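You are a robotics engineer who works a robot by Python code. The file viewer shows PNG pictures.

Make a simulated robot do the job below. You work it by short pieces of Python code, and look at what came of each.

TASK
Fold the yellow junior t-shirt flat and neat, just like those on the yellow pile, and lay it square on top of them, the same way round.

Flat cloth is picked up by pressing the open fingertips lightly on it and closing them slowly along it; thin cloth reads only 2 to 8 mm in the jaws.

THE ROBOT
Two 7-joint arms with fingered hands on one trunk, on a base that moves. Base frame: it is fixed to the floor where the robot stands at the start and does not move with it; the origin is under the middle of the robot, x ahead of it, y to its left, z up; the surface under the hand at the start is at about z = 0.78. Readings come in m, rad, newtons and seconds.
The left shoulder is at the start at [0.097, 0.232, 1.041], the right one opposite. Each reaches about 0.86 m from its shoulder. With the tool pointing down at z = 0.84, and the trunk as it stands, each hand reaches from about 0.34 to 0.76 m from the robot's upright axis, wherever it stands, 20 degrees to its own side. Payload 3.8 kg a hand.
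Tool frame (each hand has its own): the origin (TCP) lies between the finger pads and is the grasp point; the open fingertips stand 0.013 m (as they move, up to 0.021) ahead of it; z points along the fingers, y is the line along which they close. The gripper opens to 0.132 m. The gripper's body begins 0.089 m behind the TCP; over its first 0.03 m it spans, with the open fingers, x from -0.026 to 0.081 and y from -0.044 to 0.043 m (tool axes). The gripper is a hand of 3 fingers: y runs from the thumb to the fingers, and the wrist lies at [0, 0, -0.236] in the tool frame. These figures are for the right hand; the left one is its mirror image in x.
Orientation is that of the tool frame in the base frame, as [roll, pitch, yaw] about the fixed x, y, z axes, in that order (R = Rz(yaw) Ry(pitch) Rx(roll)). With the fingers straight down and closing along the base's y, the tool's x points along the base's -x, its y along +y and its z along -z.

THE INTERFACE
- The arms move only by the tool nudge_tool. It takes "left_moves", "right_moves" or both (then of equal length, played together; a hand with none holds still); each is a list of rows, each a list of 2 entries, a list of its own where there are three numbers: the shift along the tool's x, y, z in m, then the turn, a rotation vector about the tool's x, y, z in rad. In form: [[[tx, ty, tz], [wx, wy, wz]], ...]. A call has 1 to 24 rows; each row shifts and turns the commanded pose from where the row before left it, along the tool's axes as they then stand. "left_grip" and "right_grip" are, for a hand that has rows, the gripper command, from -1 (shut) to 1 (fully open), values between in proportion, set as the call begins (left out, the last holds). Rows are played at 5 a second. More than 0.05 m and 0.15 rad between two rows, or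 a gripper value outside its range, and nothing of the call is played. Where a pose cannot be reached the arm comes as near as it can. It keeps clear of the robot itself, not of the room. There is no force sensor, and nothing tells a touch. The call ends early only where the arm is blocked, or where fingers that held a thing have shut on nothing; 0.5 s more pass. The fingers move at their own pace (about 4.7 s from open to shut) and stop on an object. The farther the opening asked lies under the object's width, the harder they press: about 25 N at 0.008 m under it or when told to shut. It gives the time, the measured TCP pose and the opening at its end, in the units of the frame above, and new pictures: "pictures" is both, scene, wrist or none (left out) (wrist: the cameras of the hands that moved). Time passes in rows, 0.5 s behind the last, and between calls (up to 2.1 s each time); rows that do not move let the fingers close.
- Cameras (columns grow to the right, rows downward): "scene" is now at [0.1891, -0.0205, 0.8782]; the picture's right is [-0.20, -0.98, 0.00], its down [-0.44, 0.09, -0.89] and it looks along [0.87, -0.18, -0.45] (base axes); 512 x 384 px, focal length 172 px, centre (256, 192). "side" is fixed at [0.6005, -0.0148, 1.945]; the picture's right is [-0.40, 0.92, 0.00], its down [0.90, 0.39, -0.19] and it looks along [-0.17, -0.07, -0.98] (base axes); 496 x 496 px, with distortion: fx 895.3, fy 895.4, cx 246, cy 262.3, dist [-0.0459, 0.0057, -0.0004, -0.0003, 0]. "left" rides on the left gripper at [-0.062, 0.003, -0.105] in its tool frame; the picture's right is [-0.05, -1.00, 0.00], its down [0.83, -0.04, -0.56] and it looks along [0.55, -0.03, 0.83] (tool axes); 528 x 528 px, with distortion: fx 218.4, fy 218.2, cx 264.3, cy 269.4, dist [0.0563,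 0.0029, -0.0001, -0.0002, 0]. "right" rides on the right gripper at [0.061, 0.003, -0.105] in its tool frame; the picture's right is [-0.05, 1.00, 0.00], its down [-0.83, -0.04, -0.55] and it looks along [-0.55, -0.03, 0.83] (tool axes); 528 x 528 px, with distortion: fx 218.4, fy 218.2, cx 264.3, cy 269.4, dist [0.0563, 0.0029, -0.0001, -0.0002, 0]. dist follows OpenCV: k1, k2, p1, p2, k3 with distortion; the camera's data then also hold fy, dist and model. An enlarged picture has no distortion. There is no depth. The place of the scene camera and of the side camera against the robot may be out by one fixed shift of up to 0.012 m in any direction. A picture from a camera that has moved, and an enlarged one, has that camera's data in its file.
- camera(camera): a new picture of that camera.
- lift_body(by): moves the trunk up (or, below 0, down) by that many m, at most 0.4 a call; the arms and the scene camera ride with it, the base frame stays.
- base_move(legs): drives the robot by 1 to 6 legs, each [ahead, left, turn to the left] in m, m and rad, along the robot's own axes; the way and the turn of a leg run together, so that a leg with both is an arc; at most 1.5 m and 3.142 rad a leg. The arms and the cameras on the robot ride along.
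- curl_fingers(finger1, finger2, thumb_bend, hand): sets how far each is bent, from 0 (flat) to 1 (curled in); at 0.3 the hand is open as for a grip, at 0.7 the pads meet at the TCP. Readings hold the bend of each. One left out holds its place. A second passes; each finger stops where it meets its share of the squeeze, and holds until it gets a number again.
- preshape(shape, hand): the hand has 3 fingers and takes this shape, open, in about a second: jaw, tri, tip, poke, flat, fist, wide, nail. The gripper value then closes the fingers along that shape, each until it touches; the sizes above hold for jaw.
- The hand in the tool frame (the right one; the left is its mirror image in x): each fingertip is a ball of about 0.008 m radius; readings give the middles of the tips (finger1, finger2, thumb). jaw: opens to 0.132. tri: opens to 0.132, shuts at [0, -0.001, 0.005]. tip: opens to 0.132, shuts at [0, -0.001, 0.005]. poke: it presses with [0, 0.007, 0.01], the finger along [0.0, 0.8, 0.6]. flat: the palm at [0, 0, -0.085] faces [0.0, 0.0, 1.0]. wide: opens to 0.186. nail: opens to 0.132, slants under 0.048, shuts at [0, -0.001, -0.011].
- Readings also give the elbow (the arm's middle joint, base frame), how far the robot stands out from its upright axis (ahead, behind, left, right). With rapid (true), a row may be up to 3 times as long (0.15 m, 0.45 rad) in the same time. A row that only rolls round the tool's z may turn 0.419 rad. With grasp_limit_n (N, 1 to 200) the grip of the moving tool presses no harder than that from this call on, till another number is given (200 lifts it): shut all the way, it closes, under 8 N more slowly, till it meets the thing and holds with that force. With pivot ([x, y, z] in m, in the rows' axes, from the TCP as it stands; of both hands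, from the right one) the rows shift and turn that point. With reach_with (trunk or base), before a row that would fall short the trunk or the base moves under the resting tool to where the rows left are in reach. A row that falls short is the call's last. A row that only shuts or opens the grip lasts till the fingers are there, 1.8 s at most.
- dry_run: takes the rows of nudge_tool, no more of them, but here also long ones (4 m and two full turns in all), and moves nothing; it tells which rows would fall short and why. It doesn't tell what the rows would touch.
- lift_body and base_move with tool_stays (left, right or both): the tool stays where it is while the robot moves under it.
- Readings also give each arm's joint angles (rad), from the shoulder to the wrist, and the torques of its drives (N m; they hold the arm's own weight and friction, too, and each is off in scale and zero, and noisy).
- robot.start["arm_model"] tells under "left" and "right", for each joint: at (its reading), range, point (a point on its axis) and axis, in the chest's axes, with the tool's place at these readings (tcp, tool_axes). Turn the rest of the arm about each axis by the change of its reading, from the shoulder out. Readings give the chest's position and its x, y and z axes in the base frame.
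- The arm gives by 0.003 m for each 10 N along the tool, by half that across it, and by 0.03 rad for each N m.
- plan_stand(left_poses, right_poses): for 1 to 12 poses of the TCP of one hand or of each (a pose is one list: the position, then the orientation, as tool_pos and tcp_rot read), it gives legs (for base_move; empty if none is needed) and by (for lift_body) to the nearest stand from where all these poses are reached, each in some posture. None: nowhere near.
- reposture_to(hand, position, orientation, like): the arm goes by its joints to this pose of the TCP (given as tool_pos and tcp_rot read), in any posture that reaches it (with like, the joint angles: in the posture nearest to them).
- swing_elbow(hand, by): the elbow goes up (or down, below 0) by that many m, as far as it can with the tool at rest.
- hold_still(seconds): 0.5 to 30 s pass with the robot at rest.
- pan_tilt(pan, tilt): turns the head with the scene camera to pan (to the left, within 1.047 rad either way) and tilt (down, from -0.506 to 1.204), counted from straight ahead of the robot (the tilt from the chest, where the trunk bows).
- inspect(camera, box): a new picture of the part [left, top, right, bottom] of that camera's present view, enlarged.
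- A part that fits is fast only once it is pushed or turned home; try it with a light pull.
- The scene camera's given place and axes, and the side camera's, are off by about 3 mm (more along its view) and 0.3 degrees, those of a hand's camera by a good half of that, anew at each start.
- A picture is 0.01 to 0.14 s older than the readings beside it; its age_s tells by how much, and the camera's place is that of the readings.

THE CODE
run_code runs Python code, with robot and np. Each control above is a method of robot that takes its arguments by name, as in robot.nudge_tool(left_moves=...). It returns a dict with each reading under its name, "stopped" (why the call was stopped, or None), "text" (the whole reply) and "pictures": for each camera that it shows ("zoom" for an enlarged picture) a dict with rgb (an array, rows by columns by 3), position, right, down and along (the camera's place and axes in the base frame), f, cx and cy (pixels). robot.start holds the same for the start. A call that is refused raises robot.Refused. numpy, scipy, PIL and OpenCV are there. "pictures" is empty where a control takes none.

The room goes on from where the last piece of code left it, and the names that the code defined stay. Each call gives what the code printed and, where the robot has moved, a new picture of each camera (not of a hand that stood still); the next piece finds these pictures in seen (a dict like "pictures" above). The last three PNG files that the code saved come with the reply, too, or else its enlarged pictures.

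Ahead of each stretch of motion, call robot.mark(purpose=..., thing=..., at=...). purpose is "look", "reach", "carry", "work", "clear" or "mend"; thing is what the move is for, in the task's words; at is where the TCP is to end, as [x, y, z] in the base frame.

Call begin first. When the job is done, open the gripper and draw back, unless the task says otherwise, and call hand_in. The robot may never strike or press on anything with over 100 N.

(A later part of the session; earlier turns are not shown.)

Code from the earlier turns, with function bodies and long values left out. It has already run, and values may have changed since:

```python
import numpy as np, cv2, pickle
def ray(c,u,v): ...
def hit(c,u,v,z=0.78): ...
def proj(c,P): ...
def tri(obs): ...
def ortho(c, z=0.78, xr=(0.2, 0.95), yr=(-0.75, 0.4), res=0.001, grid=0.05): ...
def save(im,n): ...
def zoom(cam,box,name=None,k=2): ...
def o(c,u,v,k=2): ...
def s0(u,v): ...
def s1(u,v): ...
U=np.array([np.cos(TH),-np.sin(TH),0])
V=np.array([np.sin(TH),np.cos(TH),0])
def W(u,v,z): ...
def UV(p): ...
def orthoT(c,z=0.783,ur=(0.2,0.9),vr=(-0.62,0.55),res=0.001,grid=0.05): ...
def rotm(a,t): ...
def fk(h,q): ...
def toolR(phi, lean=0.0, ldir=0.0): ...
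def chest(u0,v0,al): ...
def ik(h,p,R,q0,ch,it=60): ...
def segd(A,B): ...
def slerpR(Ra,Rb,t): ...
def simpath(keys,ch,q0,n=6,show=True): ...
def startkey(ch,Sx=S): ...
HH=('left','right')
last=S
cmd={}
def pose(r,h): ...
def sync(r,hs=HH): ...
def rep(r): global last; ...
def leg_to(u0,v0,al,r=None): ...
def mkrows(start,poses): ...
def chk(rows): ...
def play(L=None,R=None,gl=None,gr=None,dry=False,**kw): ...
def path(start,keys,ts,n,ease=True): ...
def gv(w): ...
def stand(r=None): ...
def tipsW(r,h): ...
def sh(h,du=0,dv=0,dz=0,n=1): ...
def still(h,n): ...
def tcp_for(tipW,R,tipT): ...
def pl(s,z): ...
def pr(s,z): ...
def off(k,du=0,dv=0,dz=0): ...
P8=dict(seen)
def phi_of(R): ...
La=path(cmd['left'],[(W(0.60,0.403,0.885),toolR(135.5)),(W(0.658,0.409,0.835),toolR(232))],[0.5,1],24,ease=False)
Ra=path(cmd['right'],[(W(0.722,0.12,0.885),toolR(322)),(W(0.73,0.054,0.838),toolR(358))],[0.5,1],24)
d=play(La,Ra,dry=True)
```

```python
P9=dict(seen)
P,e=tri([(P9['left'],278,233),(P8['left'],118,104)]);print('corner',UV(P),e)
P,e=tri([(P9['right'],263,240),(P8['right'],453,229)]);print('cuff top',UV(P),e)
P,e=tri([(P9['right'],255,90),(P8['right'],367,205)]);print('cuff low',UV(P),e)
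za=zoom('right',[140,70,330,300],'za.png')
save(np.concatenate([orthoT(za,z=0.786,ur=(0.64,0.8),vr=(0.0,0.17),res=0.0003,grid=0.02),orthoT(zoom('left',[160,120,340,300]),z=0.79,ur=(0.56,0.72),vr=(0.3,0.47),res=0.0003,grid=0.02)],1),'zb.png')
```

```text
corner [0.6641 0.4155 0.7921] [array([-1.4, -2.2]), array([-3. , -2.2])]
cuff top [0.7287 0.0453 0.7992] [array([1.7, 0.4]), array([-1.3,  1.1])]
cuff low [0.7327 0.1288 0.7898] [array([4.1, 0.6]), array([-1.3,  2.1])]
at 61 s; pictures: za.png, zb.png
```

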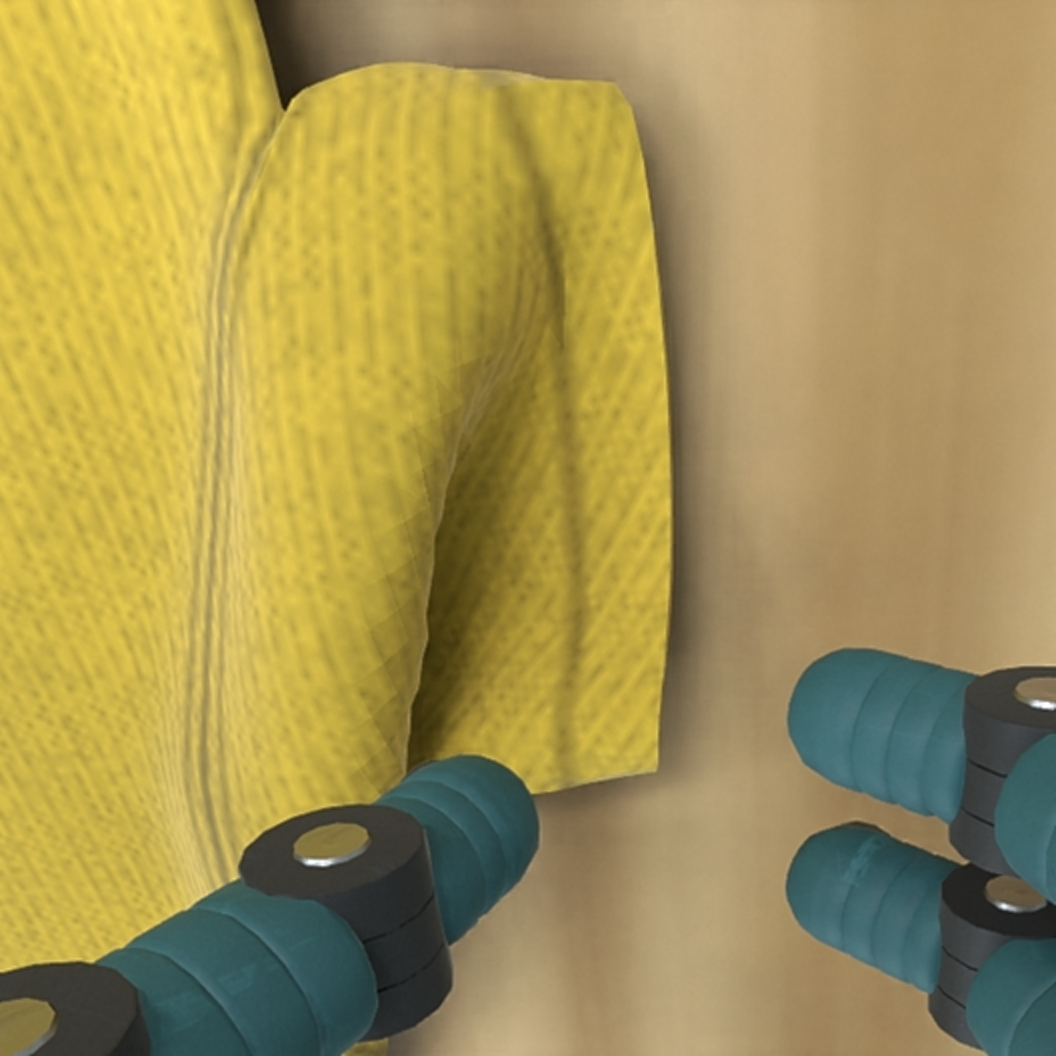

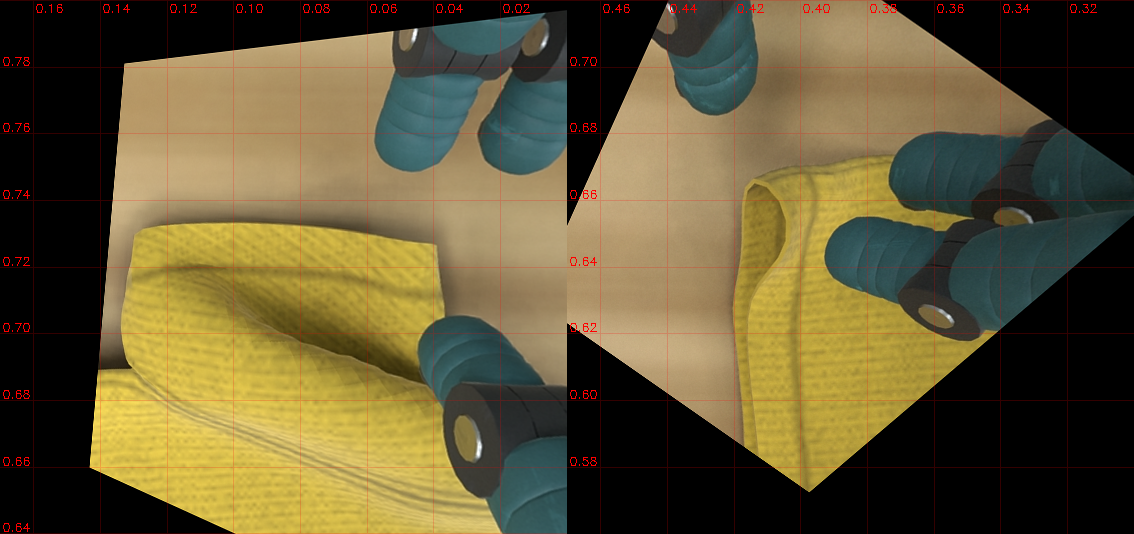

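```python
La=path(cmd['left'],[(W(0.660,0.4095,0.81),toolR(232)),(W(0.660,0.4095,0.793),toolR(232))],[0.5,1],7)
Ra=path(cmd['right'],[(W(0.729,0.060,0.812),toolR(358)),(W(0.726,0.060,0.7915),toolR(358))],[0.5,1],7)
tq0={h:np.array(last[h+'_joint torques']) for h in HH}
r=play(La,Ra)
for h in HH: print(tq0[h],np.array(r[h+'_joint torques']))
def hz(name='za.png',box=[170,160,360,320]):
    save(cv2.resize(np.concatenate([zoom('left',box)['rgb'],zoom('right',box)['rgb']],1),None,fx=1.5,fy=1.5,interpolation=cv2.INTER_CUBIC),name)
hz()
zb=zoom('scene',[20,190,110,260],'zb.png')
```

```text
t 63.8 stopped None base [0.0001 0.2197] al 9.0 chest z 1.0268
  left uvz [0.66   0.4096 0.7967] off [-0.      0.0001  0.0037] 0.4deg w 0.0342 tips [-0.012   0.0251  0.0047  0.012   0.0256  0.0044 -0.0004 -0.0267  0.004 ] q [ 2.2   0.52 -1.73  0.66 -1.18  1.43  1.31]
  right uvz [0.7254 0.0605 0.7923] off [-0.0006  0.0005  0.0008] 0.3deg w 0.03 tips [ 0.0125  0.0226  0.0051 -0.012   0.0229  0.0054  0.0003 -0.0242  0.0039] q [ 2.    0.87 -1.38  0.76 -1.48  1.53 -2.62]
[22.86  7.06  4.09 -1.73  0.21 -0.1   0.04] [17.85  5.36  2.42 -0.86  0.22 -0.13  0.14]
[17.95  5.34  3.89 -0.95 -0.03  0.   -0.01] [17.44  5.52  3.47 -0.59 -0.05 -0.05 -0.02]
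at 64 s; pictures: scene, right, left, side, za.png, zb.png
```

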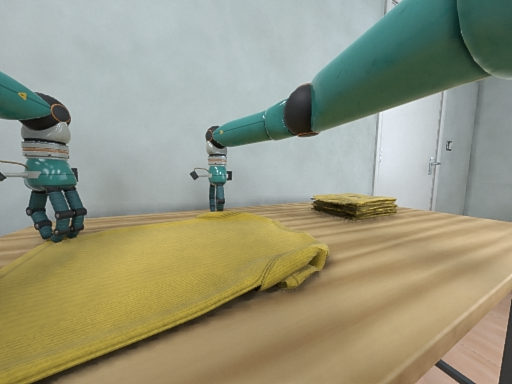

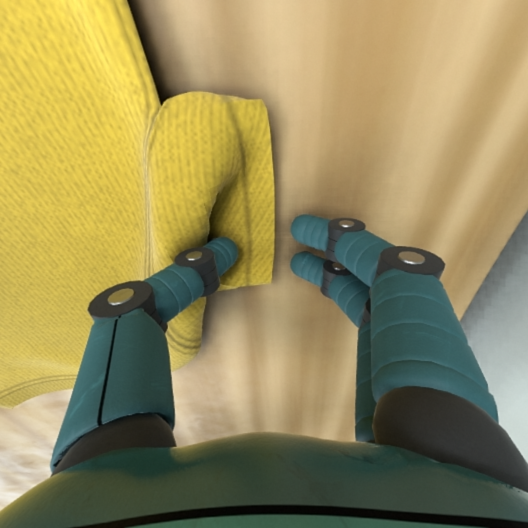

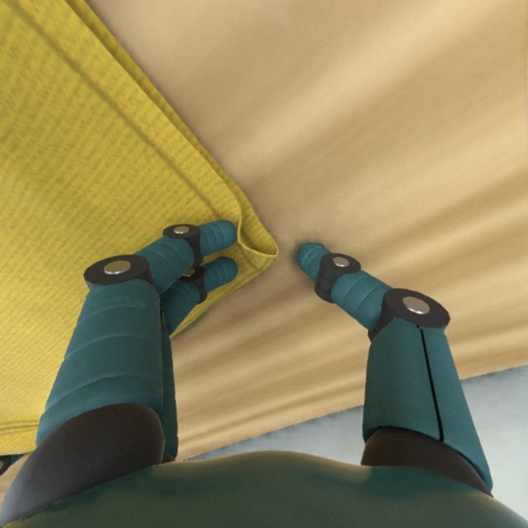

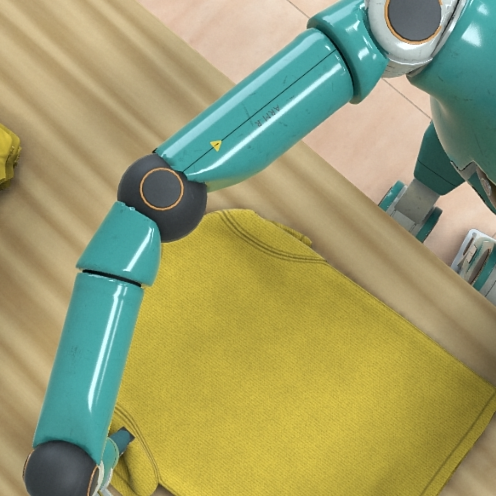

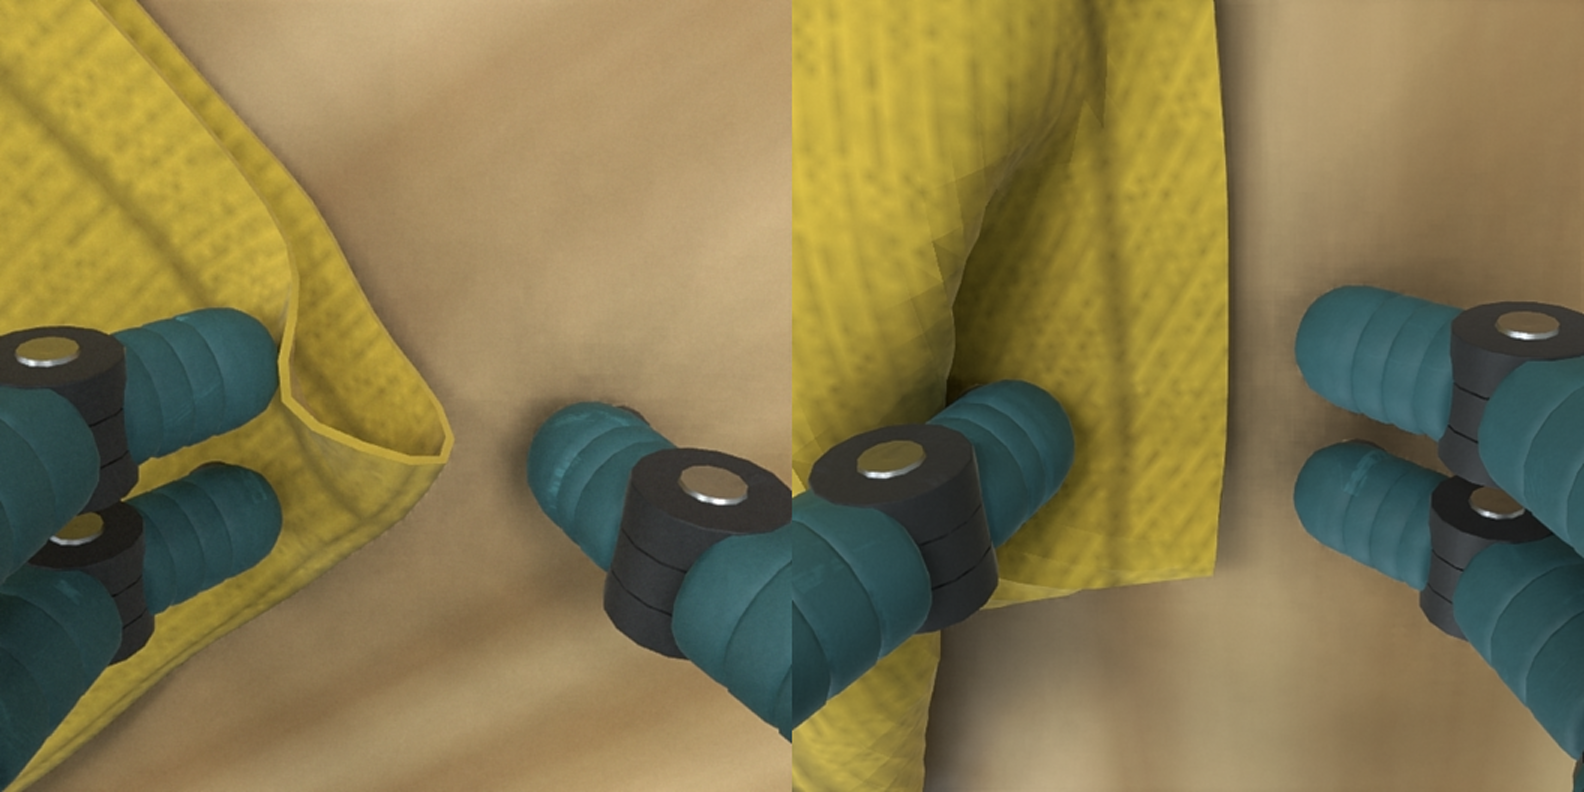

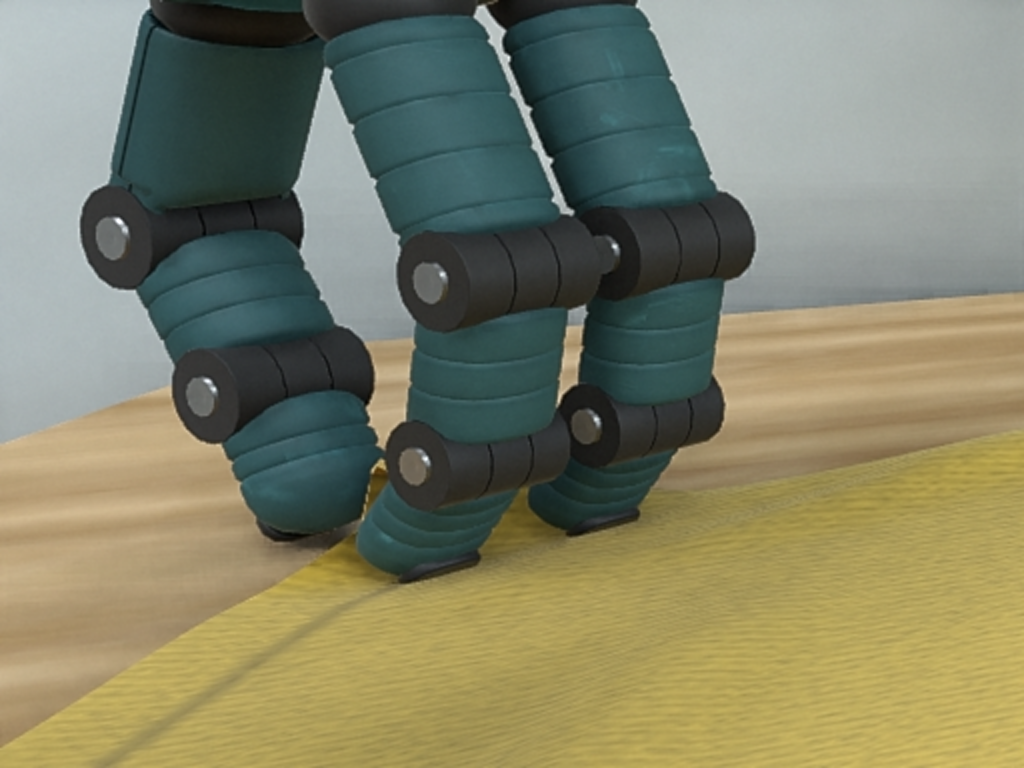

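```python
r=play(sh('left',dz=0.001),sh('right',dz=-0.0025))
La=sh('left',du=-0.616*0.016,dv=-0.788*0.016,n=6); La+= [La[-1]]*2
r=play(La,still('right',8),gl=-1,gr=-1)
hz()
zb=zoom('scene',[20,190,110,260],'zb.png')
```

```text
t 64.5 stopped None base [0.0001 0.2197] al 9.0 chest z 1.0268
  left uvz [0.66   0.4098 0.7969] off [0.     0.0003 0.0029] 0.3deg w 0.0342 tips [-0.012   0.0251  0.0047  0.012   0.0256  0.0044 -0.0004 -0.0267  0.004 ] q [ 2.2   0.52 -1.73  0.66 -1.18  1.43  1.31]
  right uvz [0.7253 0.0605 0.7923] off [-0.0007  0.0005  0.0033] 0.3deg w 0.0291 tips [ 0.0125  0.0226  0.0051 -0.012   0.0229  0.0054  0.0003 -0.0242  0.0039] q [ 2.    0.87 -1.38  0.76 -1.48  1.53 -2.62]
t 66.6 stopped None base [0.0001 0.2197] al 9.0 chest z 1.0267
  left uvz [0.6493 0.3959 0.7976] off [-0.0008 -0.001   0.0036] 0.2deg w 0.0 tips [-0.0123  0.0058  0.0063  0.0118  0.0081  0.0056  0.0003 -0.0065  0.0051] q [ 2.22  0.55 -1.73  0.77 -1.18  1.41  1.39]
  right uvz [0.7251 0.0611 0.7913] off [-0.0009  0.0011  0.0023] 0.2deg w 0.0 tips [ 0.012   0.0018  0.0039 -0.0125  0.0022  0.0049  0.0002 -0.0082  0.0023] q [ 2.    0.87 -1.38  0.76 -1.48  1.53 -2.62]
at 67 s; pictures: scene, right, left, side, za.png, zb.png
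```

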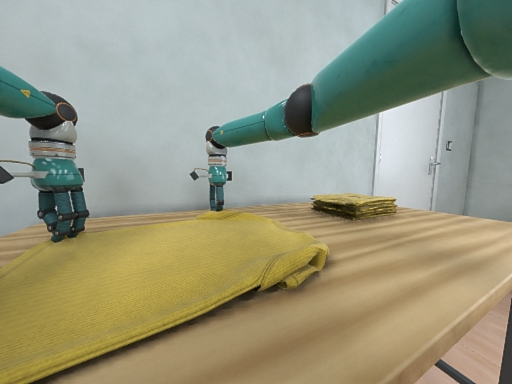

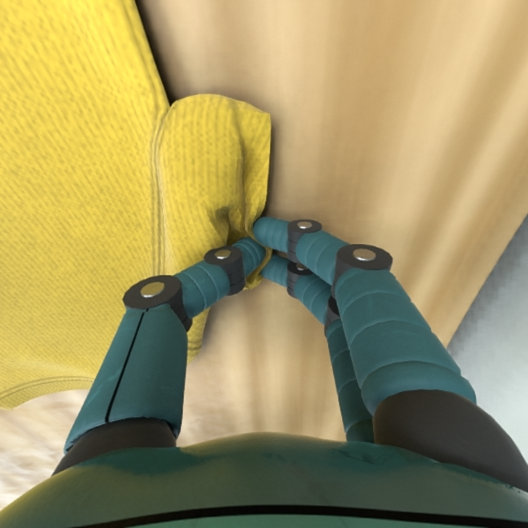

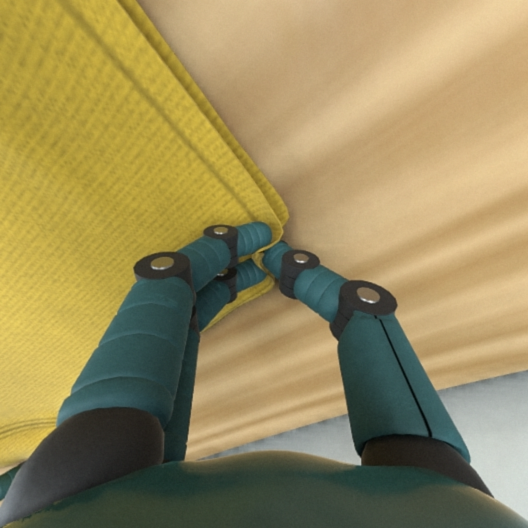

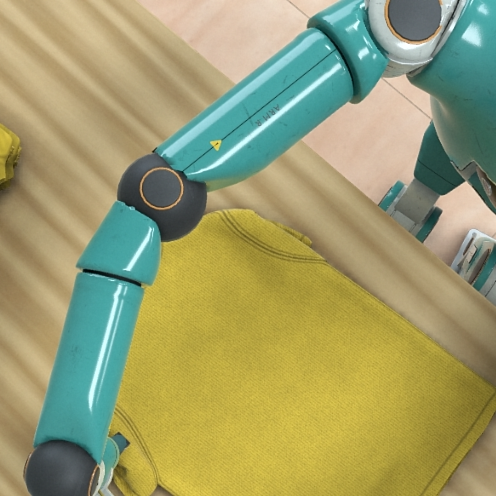

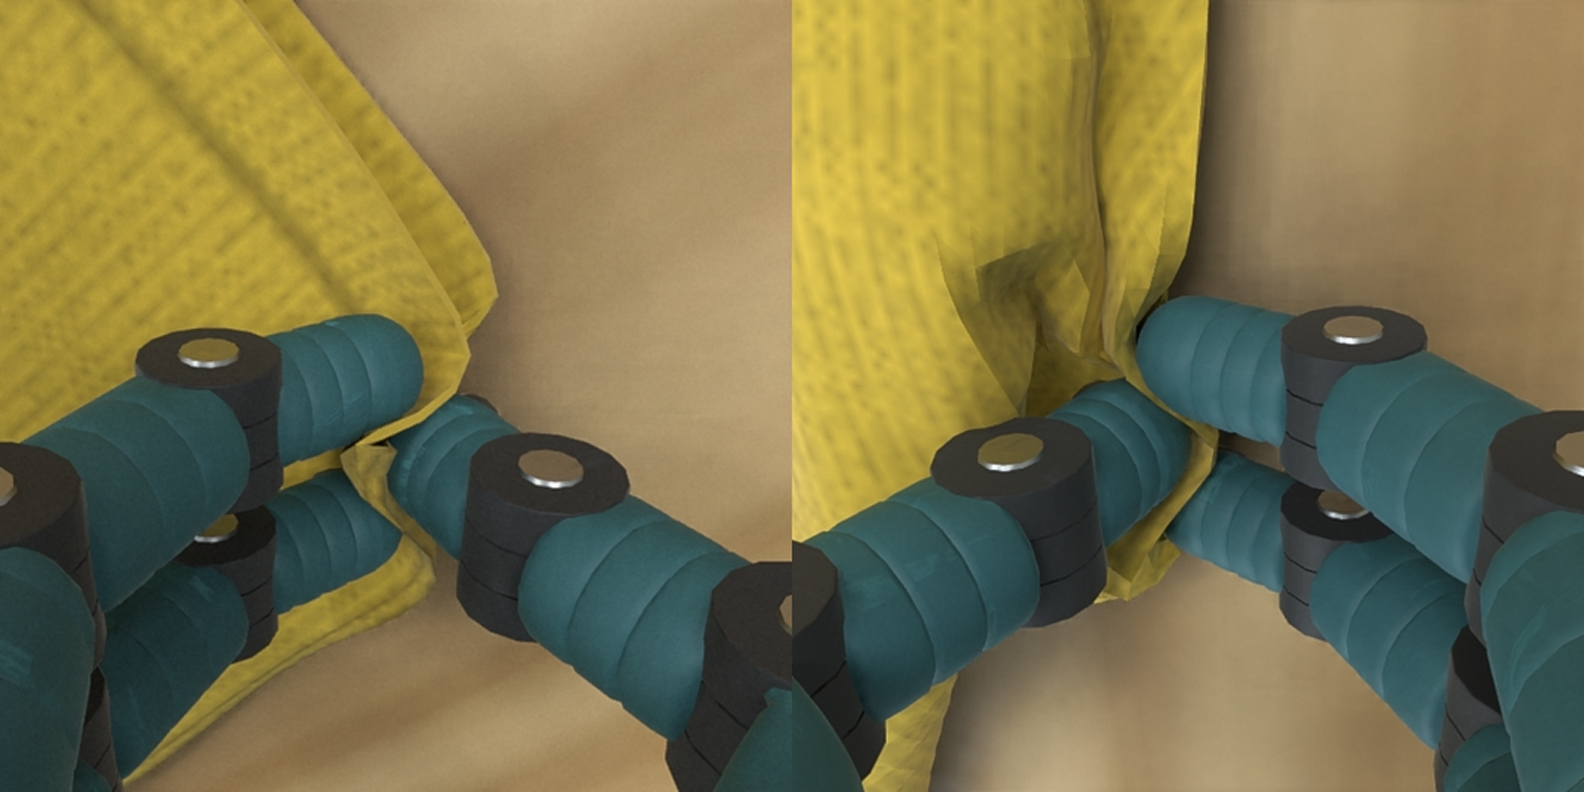

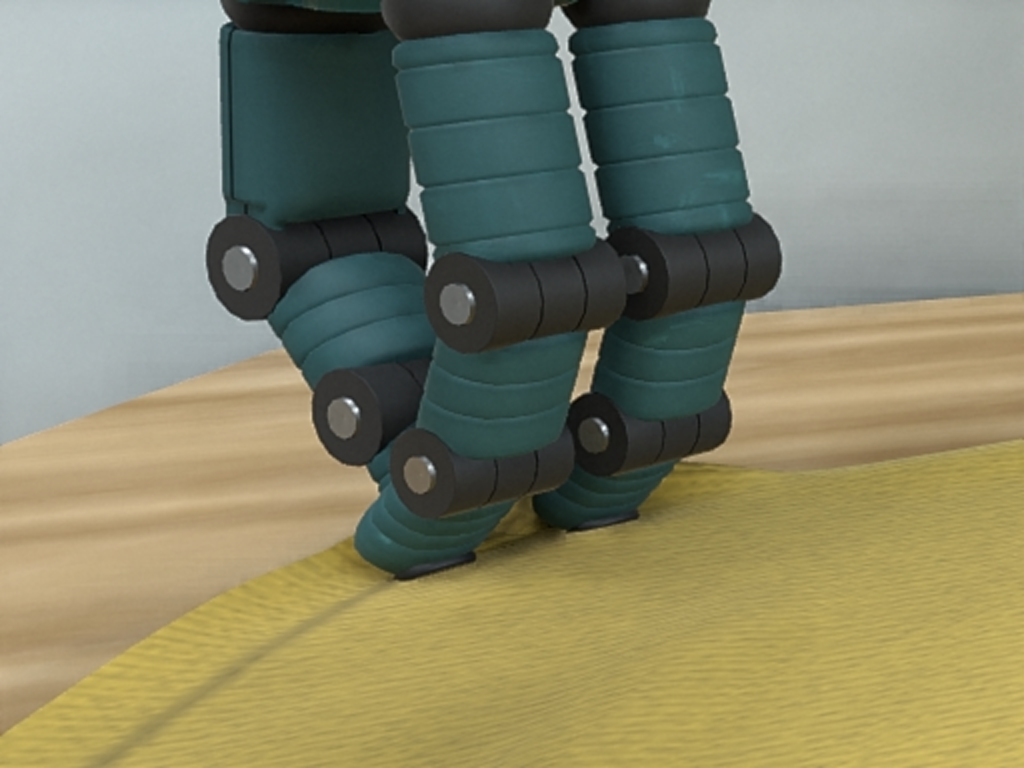

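```python
robot.mark(purpose='work',thing='fold the far side of the yellow t-shirt in',at=[float(x) for x in W(0.50,0.035,0.81)])
La=path(cmd['left'],[(W(0.649,0.398,0.812),toolR(228)),(W(0.638,0.399,0.838),toolR(212)),(W(0.610,0.398,0.860),toolR(194))],[0.3,0.62,1],16)
Ra=path(cmd['right'],[(W(0.737,0.056,0.835),toolR(360,4,0)),(W(0.718,0.05,0.90),toolR(362,4,0)),(W(0.655,0.042,0.948),toolR(362,4,0))],[0.3,0.62,1],16)
d=play(La,Ra,dry=True)
if 'every row' in d['text']:
    r=play(La,Ra)
    za=zoom('scene',[20,130,340,300],'za.png')
```

```text
[(np.float64(0.007623880042437383), np.float64(0.06983287528687929)), (np.float64(0.01854095731214103), np.float64(0.01798647321217236))]
every row is in reach
left fingertips at the last pose, as now bent (base frame): [[0.699, 0.199, 0.855], [0.696, 0.175, 0.855], [0.709, 0.186, 0.855]]
right fingertips at the last pose, as now bent (base frame): [[0.641, -0.154, 0.944], [0.635, -0.178, 0.943], [0.628, -0.163, 0.945]]
t 70.5 stopped None base [0.0001 0.2197] al 9.0 chest z 1.0275
  left uvz [0.6105 0.3977 0.8599] off [ 0.0005 -0.0003 -0.0001] 0.1deg w 0.0 tips [-0.0118  0.005   0.0039  0.0112  0.0068  0.0047  0.0005 -0.0036  0.0037] q [ 2.31  0.73 -1.66  1.1  -1.22  1.47  0.9 ]
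  right uvz [0.6553 0.0423 0.9479] off [ 0.0003  0.0003 -0.0001] 0.3deg w 0.0 tips [ 0.012   0.0018  0.0039 -0.0125  0.0022  0.0049  0.0002 -0.0082  0.0023] q [ 2.21  1.21 -1.33  1.3  -1.41  1.72 -2.41]
at 71 s; pictures: scene, right, left, side, za.png
```

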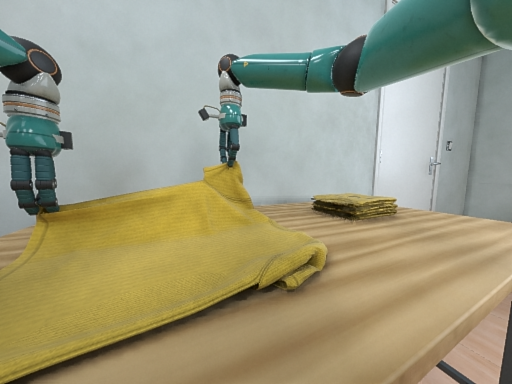

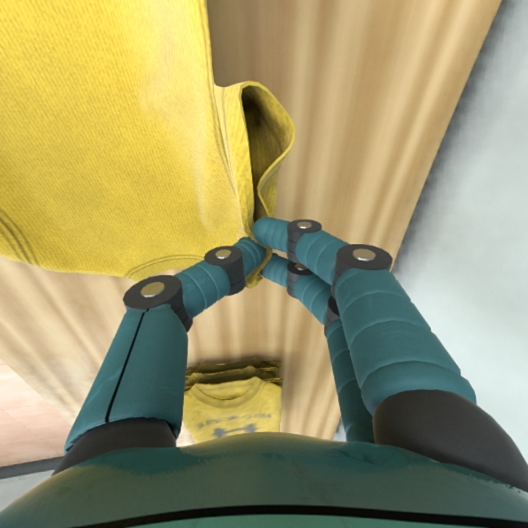

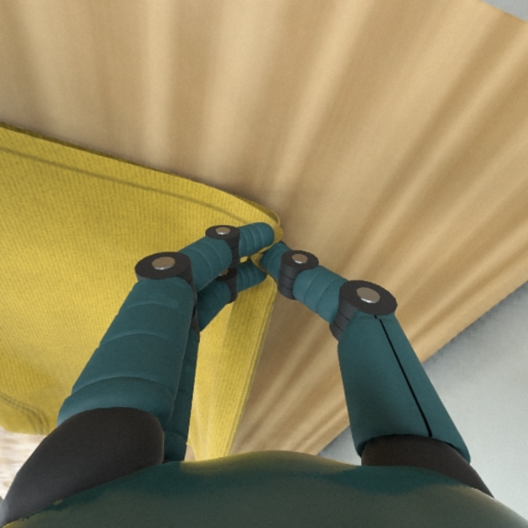

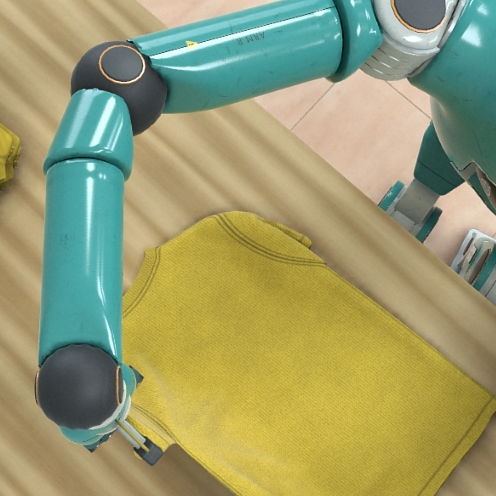

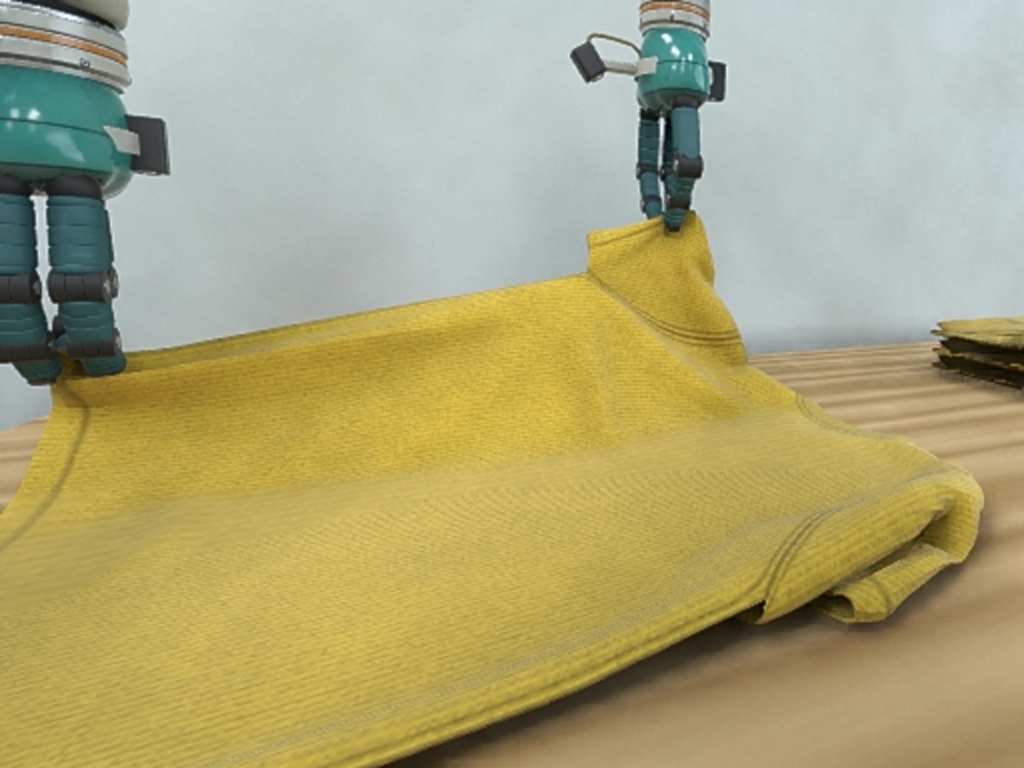

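```python
P10=dict(seen)
zs_=zoom('side',[0,0,496,496])
save(orthoT(zs_,z=0.783,vr=(-0.15,0.45),ur=(0.28,0.75),res=0.0005),'za.png')
zb=zoom('scene',[190,145,280,225],'zb.png')
hz('zc.png')
```

```text
at 71 s; pictures: za.png, zb.png, zc.png
```

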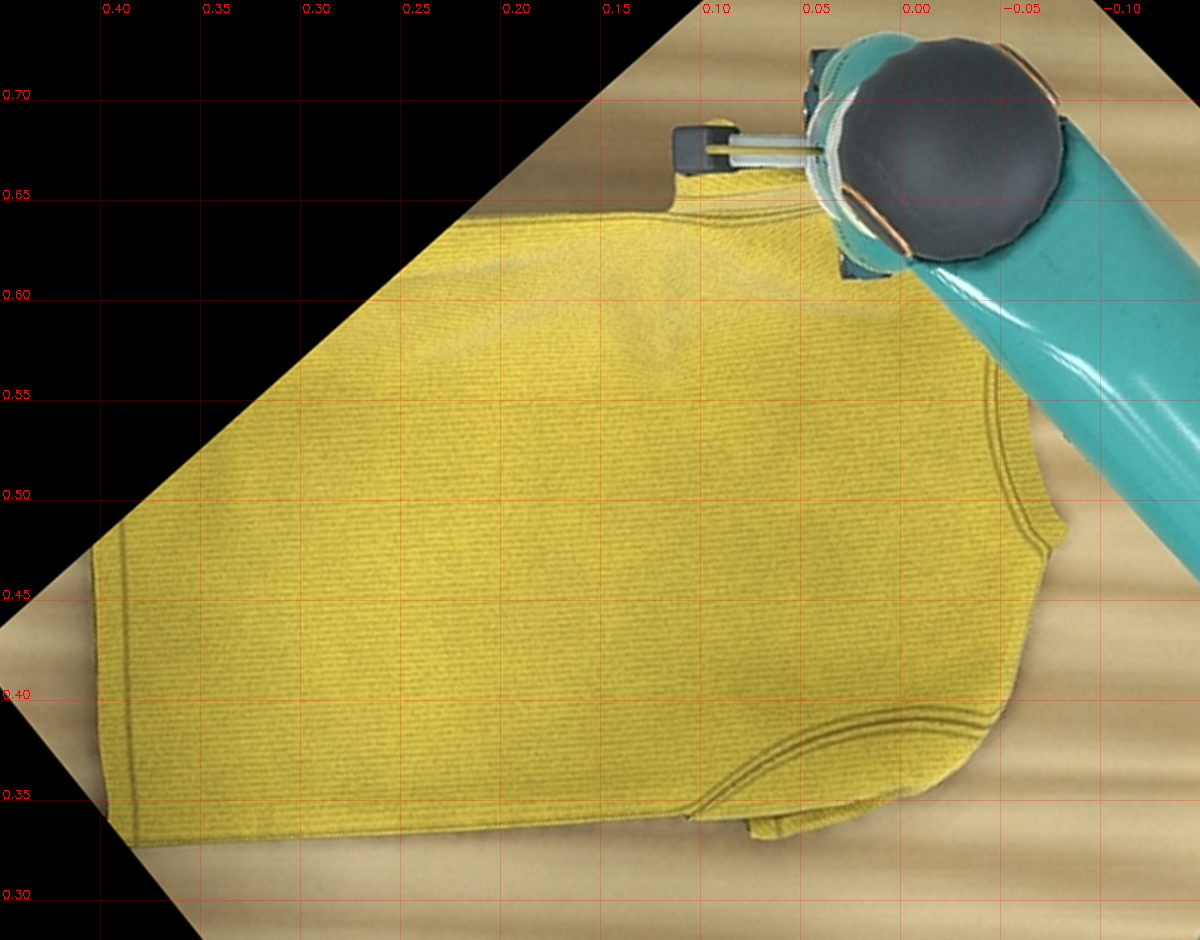

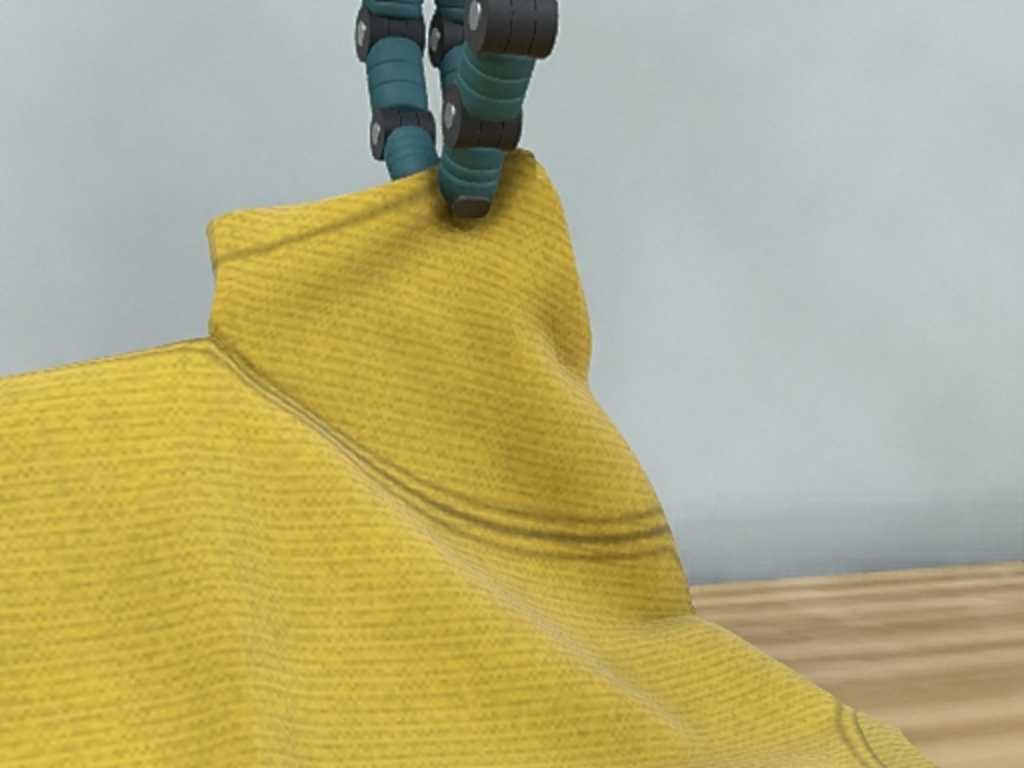

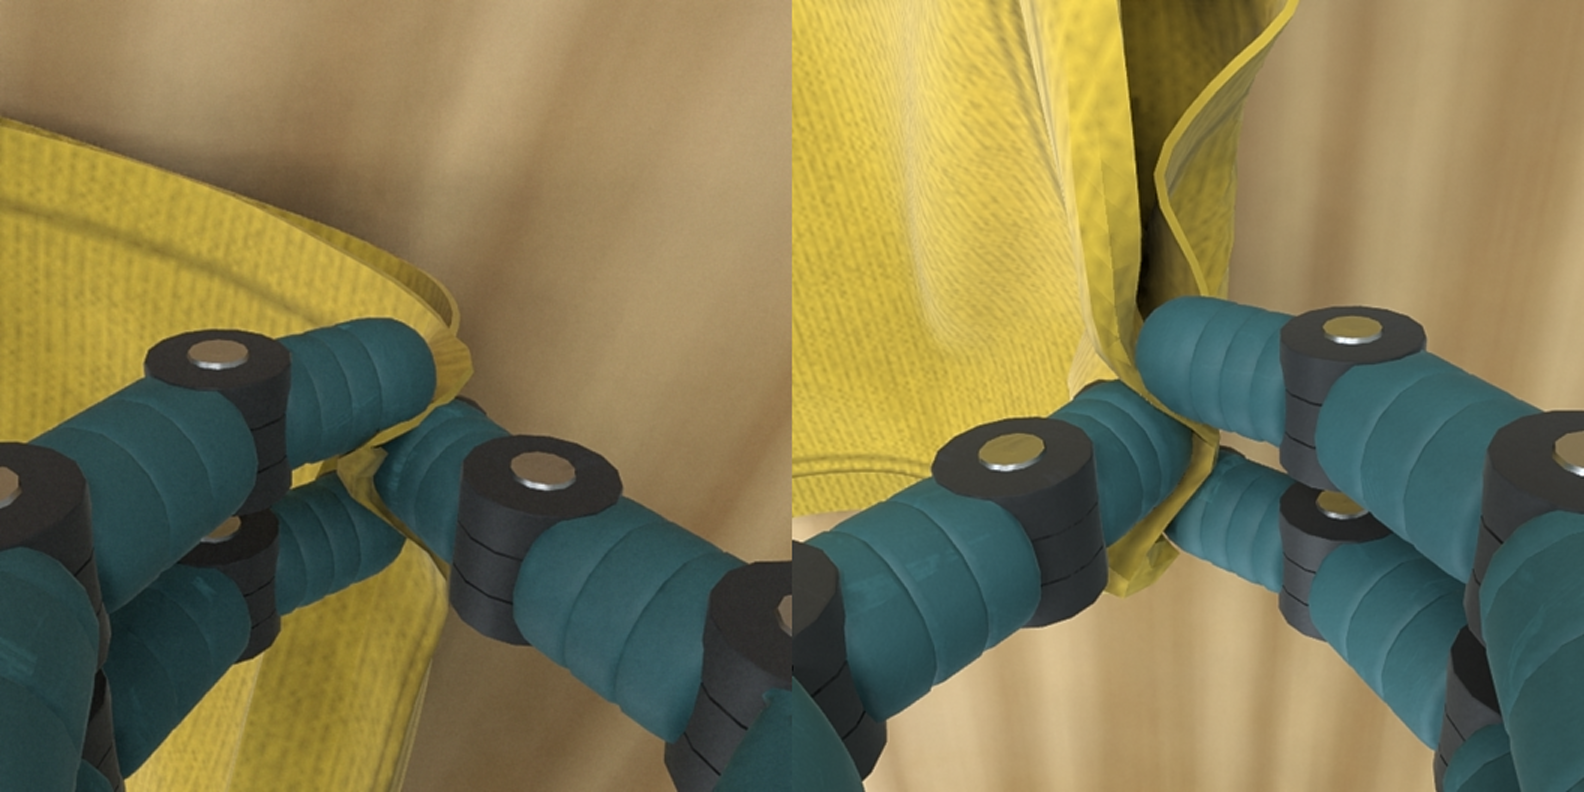

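```python
La=path(cmd['left'],[(W(0.582,0.396,0.856),toolR(174,6,-30)),(W(0.557,0.394,0.836),toolR(156,15,-35)),(W(0.546,0.392,0.812),toolR(145,22,-35))],[0.35,0.7,1],20)
Ra=path(cmd['right'],[(W(0.585,0.036,0.936),toolR(355,12,-5)),(W(0.522,0.031,0.880),toolR(345,22,-15)),(W(0.490,0.028,0.814),toolR(338,30,-22))],[0.33,0.7,1],20)
d=play(La,Ra,dry=True)
if 'every row' in d['text']:
    r=play(La,Ra)
    za=zoom('scene',[0,170,340,330],'za.png')
    save(orthoT(zoom('side',[0,0,496,496]),z=0.787,vr=(-0.15,0.45),ur=(0.28,0.75),res=0.0005),'zb.png')
```

```text
[(np.float64(0.0063948156223696834), np.float64(0.06414111331813349)), (np.float64(0.01564911203859419), np.float64(0.04273965157212249))]
every row is in reach
left fingertips at the last pose, as now bent (base frame): [[0.649, 0.21, 0.806], [0.629, 0.197, 0.804], [0.644, 0.196, 0.809]]
right fingertips at the last pose, as now bent (base frame): [[0.484, -0.12, 0.812], [0.47, -0.139, 0.812], [0.47, -0.123, 0.808]]
t 75.4 stopped None base [0.0001 0.2197] al 9.0 chest z 1.0281
  left uvz [0.5459 0.3921 0.8119] off [-0.0001  0.0001 -0.0001] 0.2deg w 0.0 tips [-0.0116  0.0042  0.0036  0.0112  0.0068  0.0047  0.0005 -0.0036  0.0037] q [ 2.2   1.13 -1.66  1.87 -1.59  0.96  0.49]
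  right uvz [0.4904 0.0285 0.8139] off [ 0.0004  0.0005 -0.0001] 0.3deg w 0.0 tips [ 0.012   0.0018  0.0039 -0.0125  0.0022  0.0049  0.0002 -0.0082  0.0023] q [ 1.97  1.48 -1.46  2.48 -2.04  1.58 -1.1 ]
at 76 s; pictures: scene, right, left, side, za.png, zb.png
```

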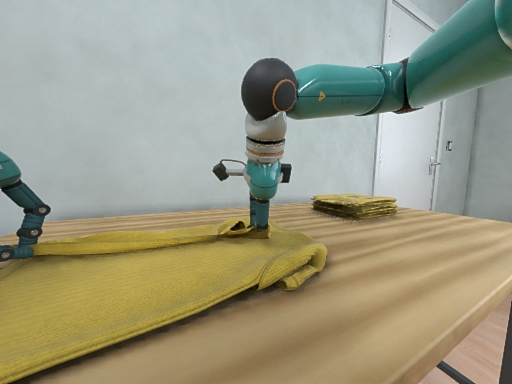

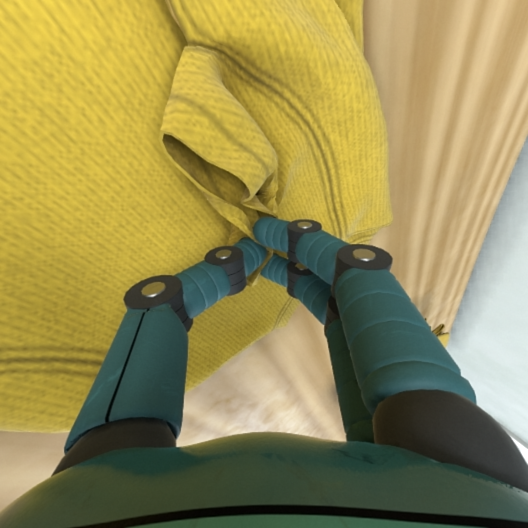

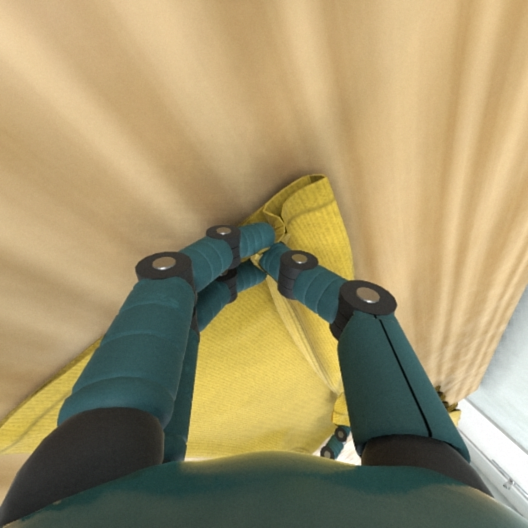

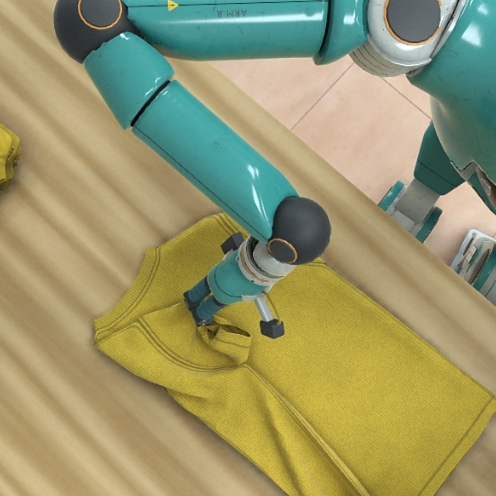

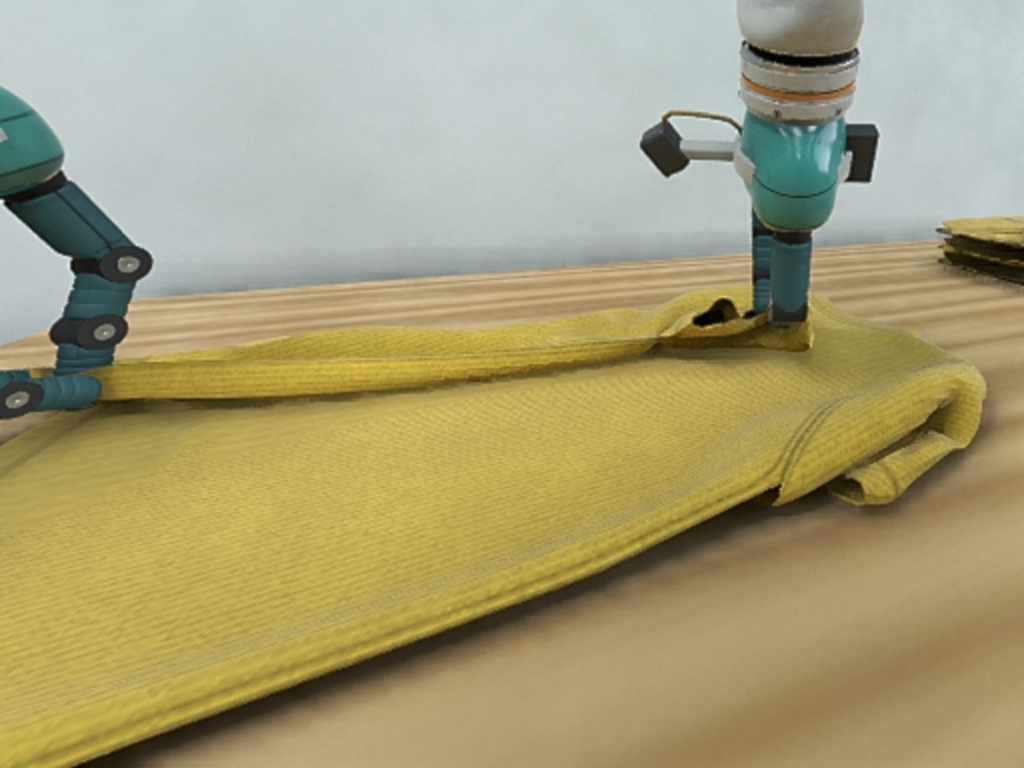

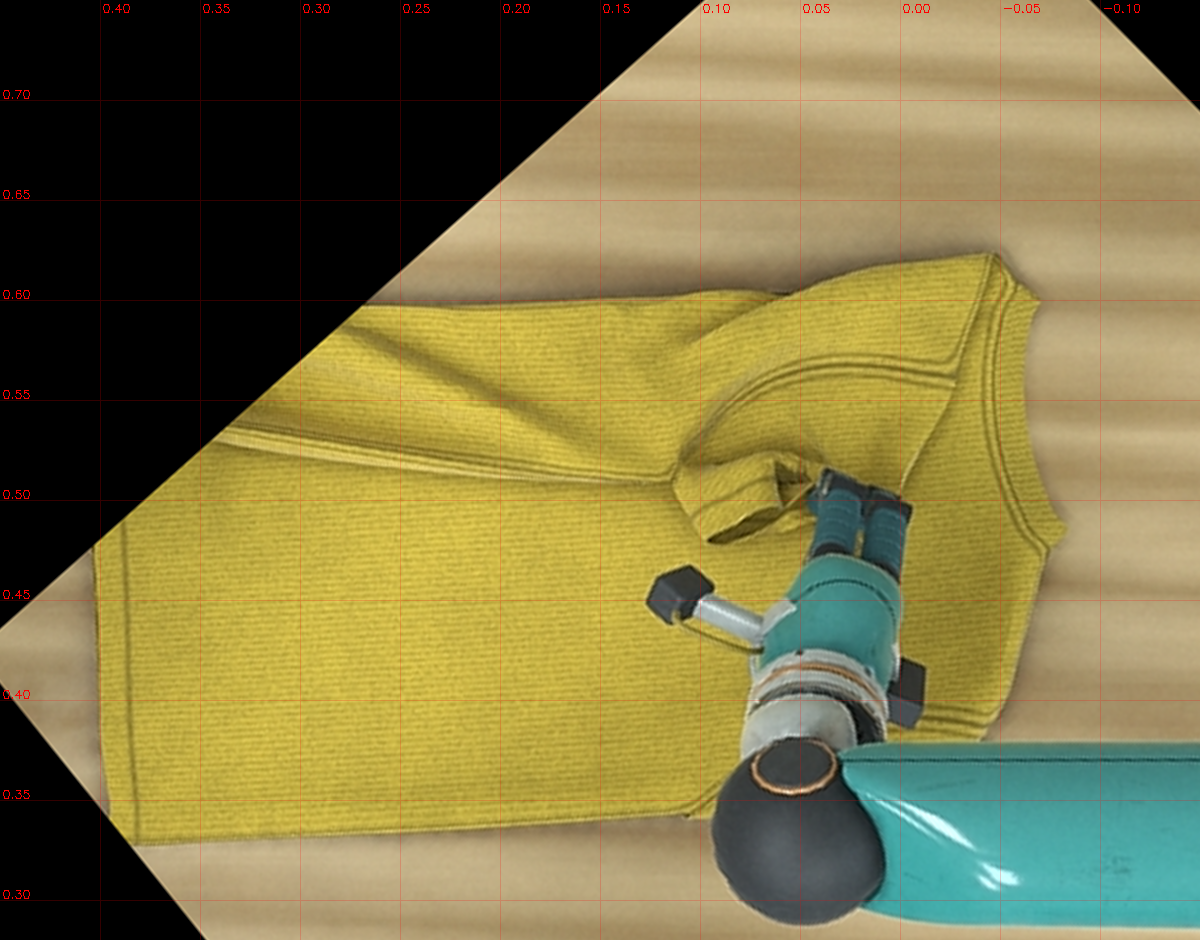

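```python
P11=dict(seen)
zl_=zoom('left',[180,140,400,440],'za.png')
save(np.concatenate([orthoT(zl_,z=0.787,ur=(0.45,0.68),vr=(0.2,0.45),res=0.0004,grid=0.02),orthoT(P11['right'],z=0.79,ur=(0.45,0.68),vr=(-0.08,0.17),res=0.0004,grid=0.02)],1),'zb.png')
zc=zoom('right',[140,20,400,300],'zc.png')
```

```text
at 76 s; pictures: za.png, zb.png, zc.png
```

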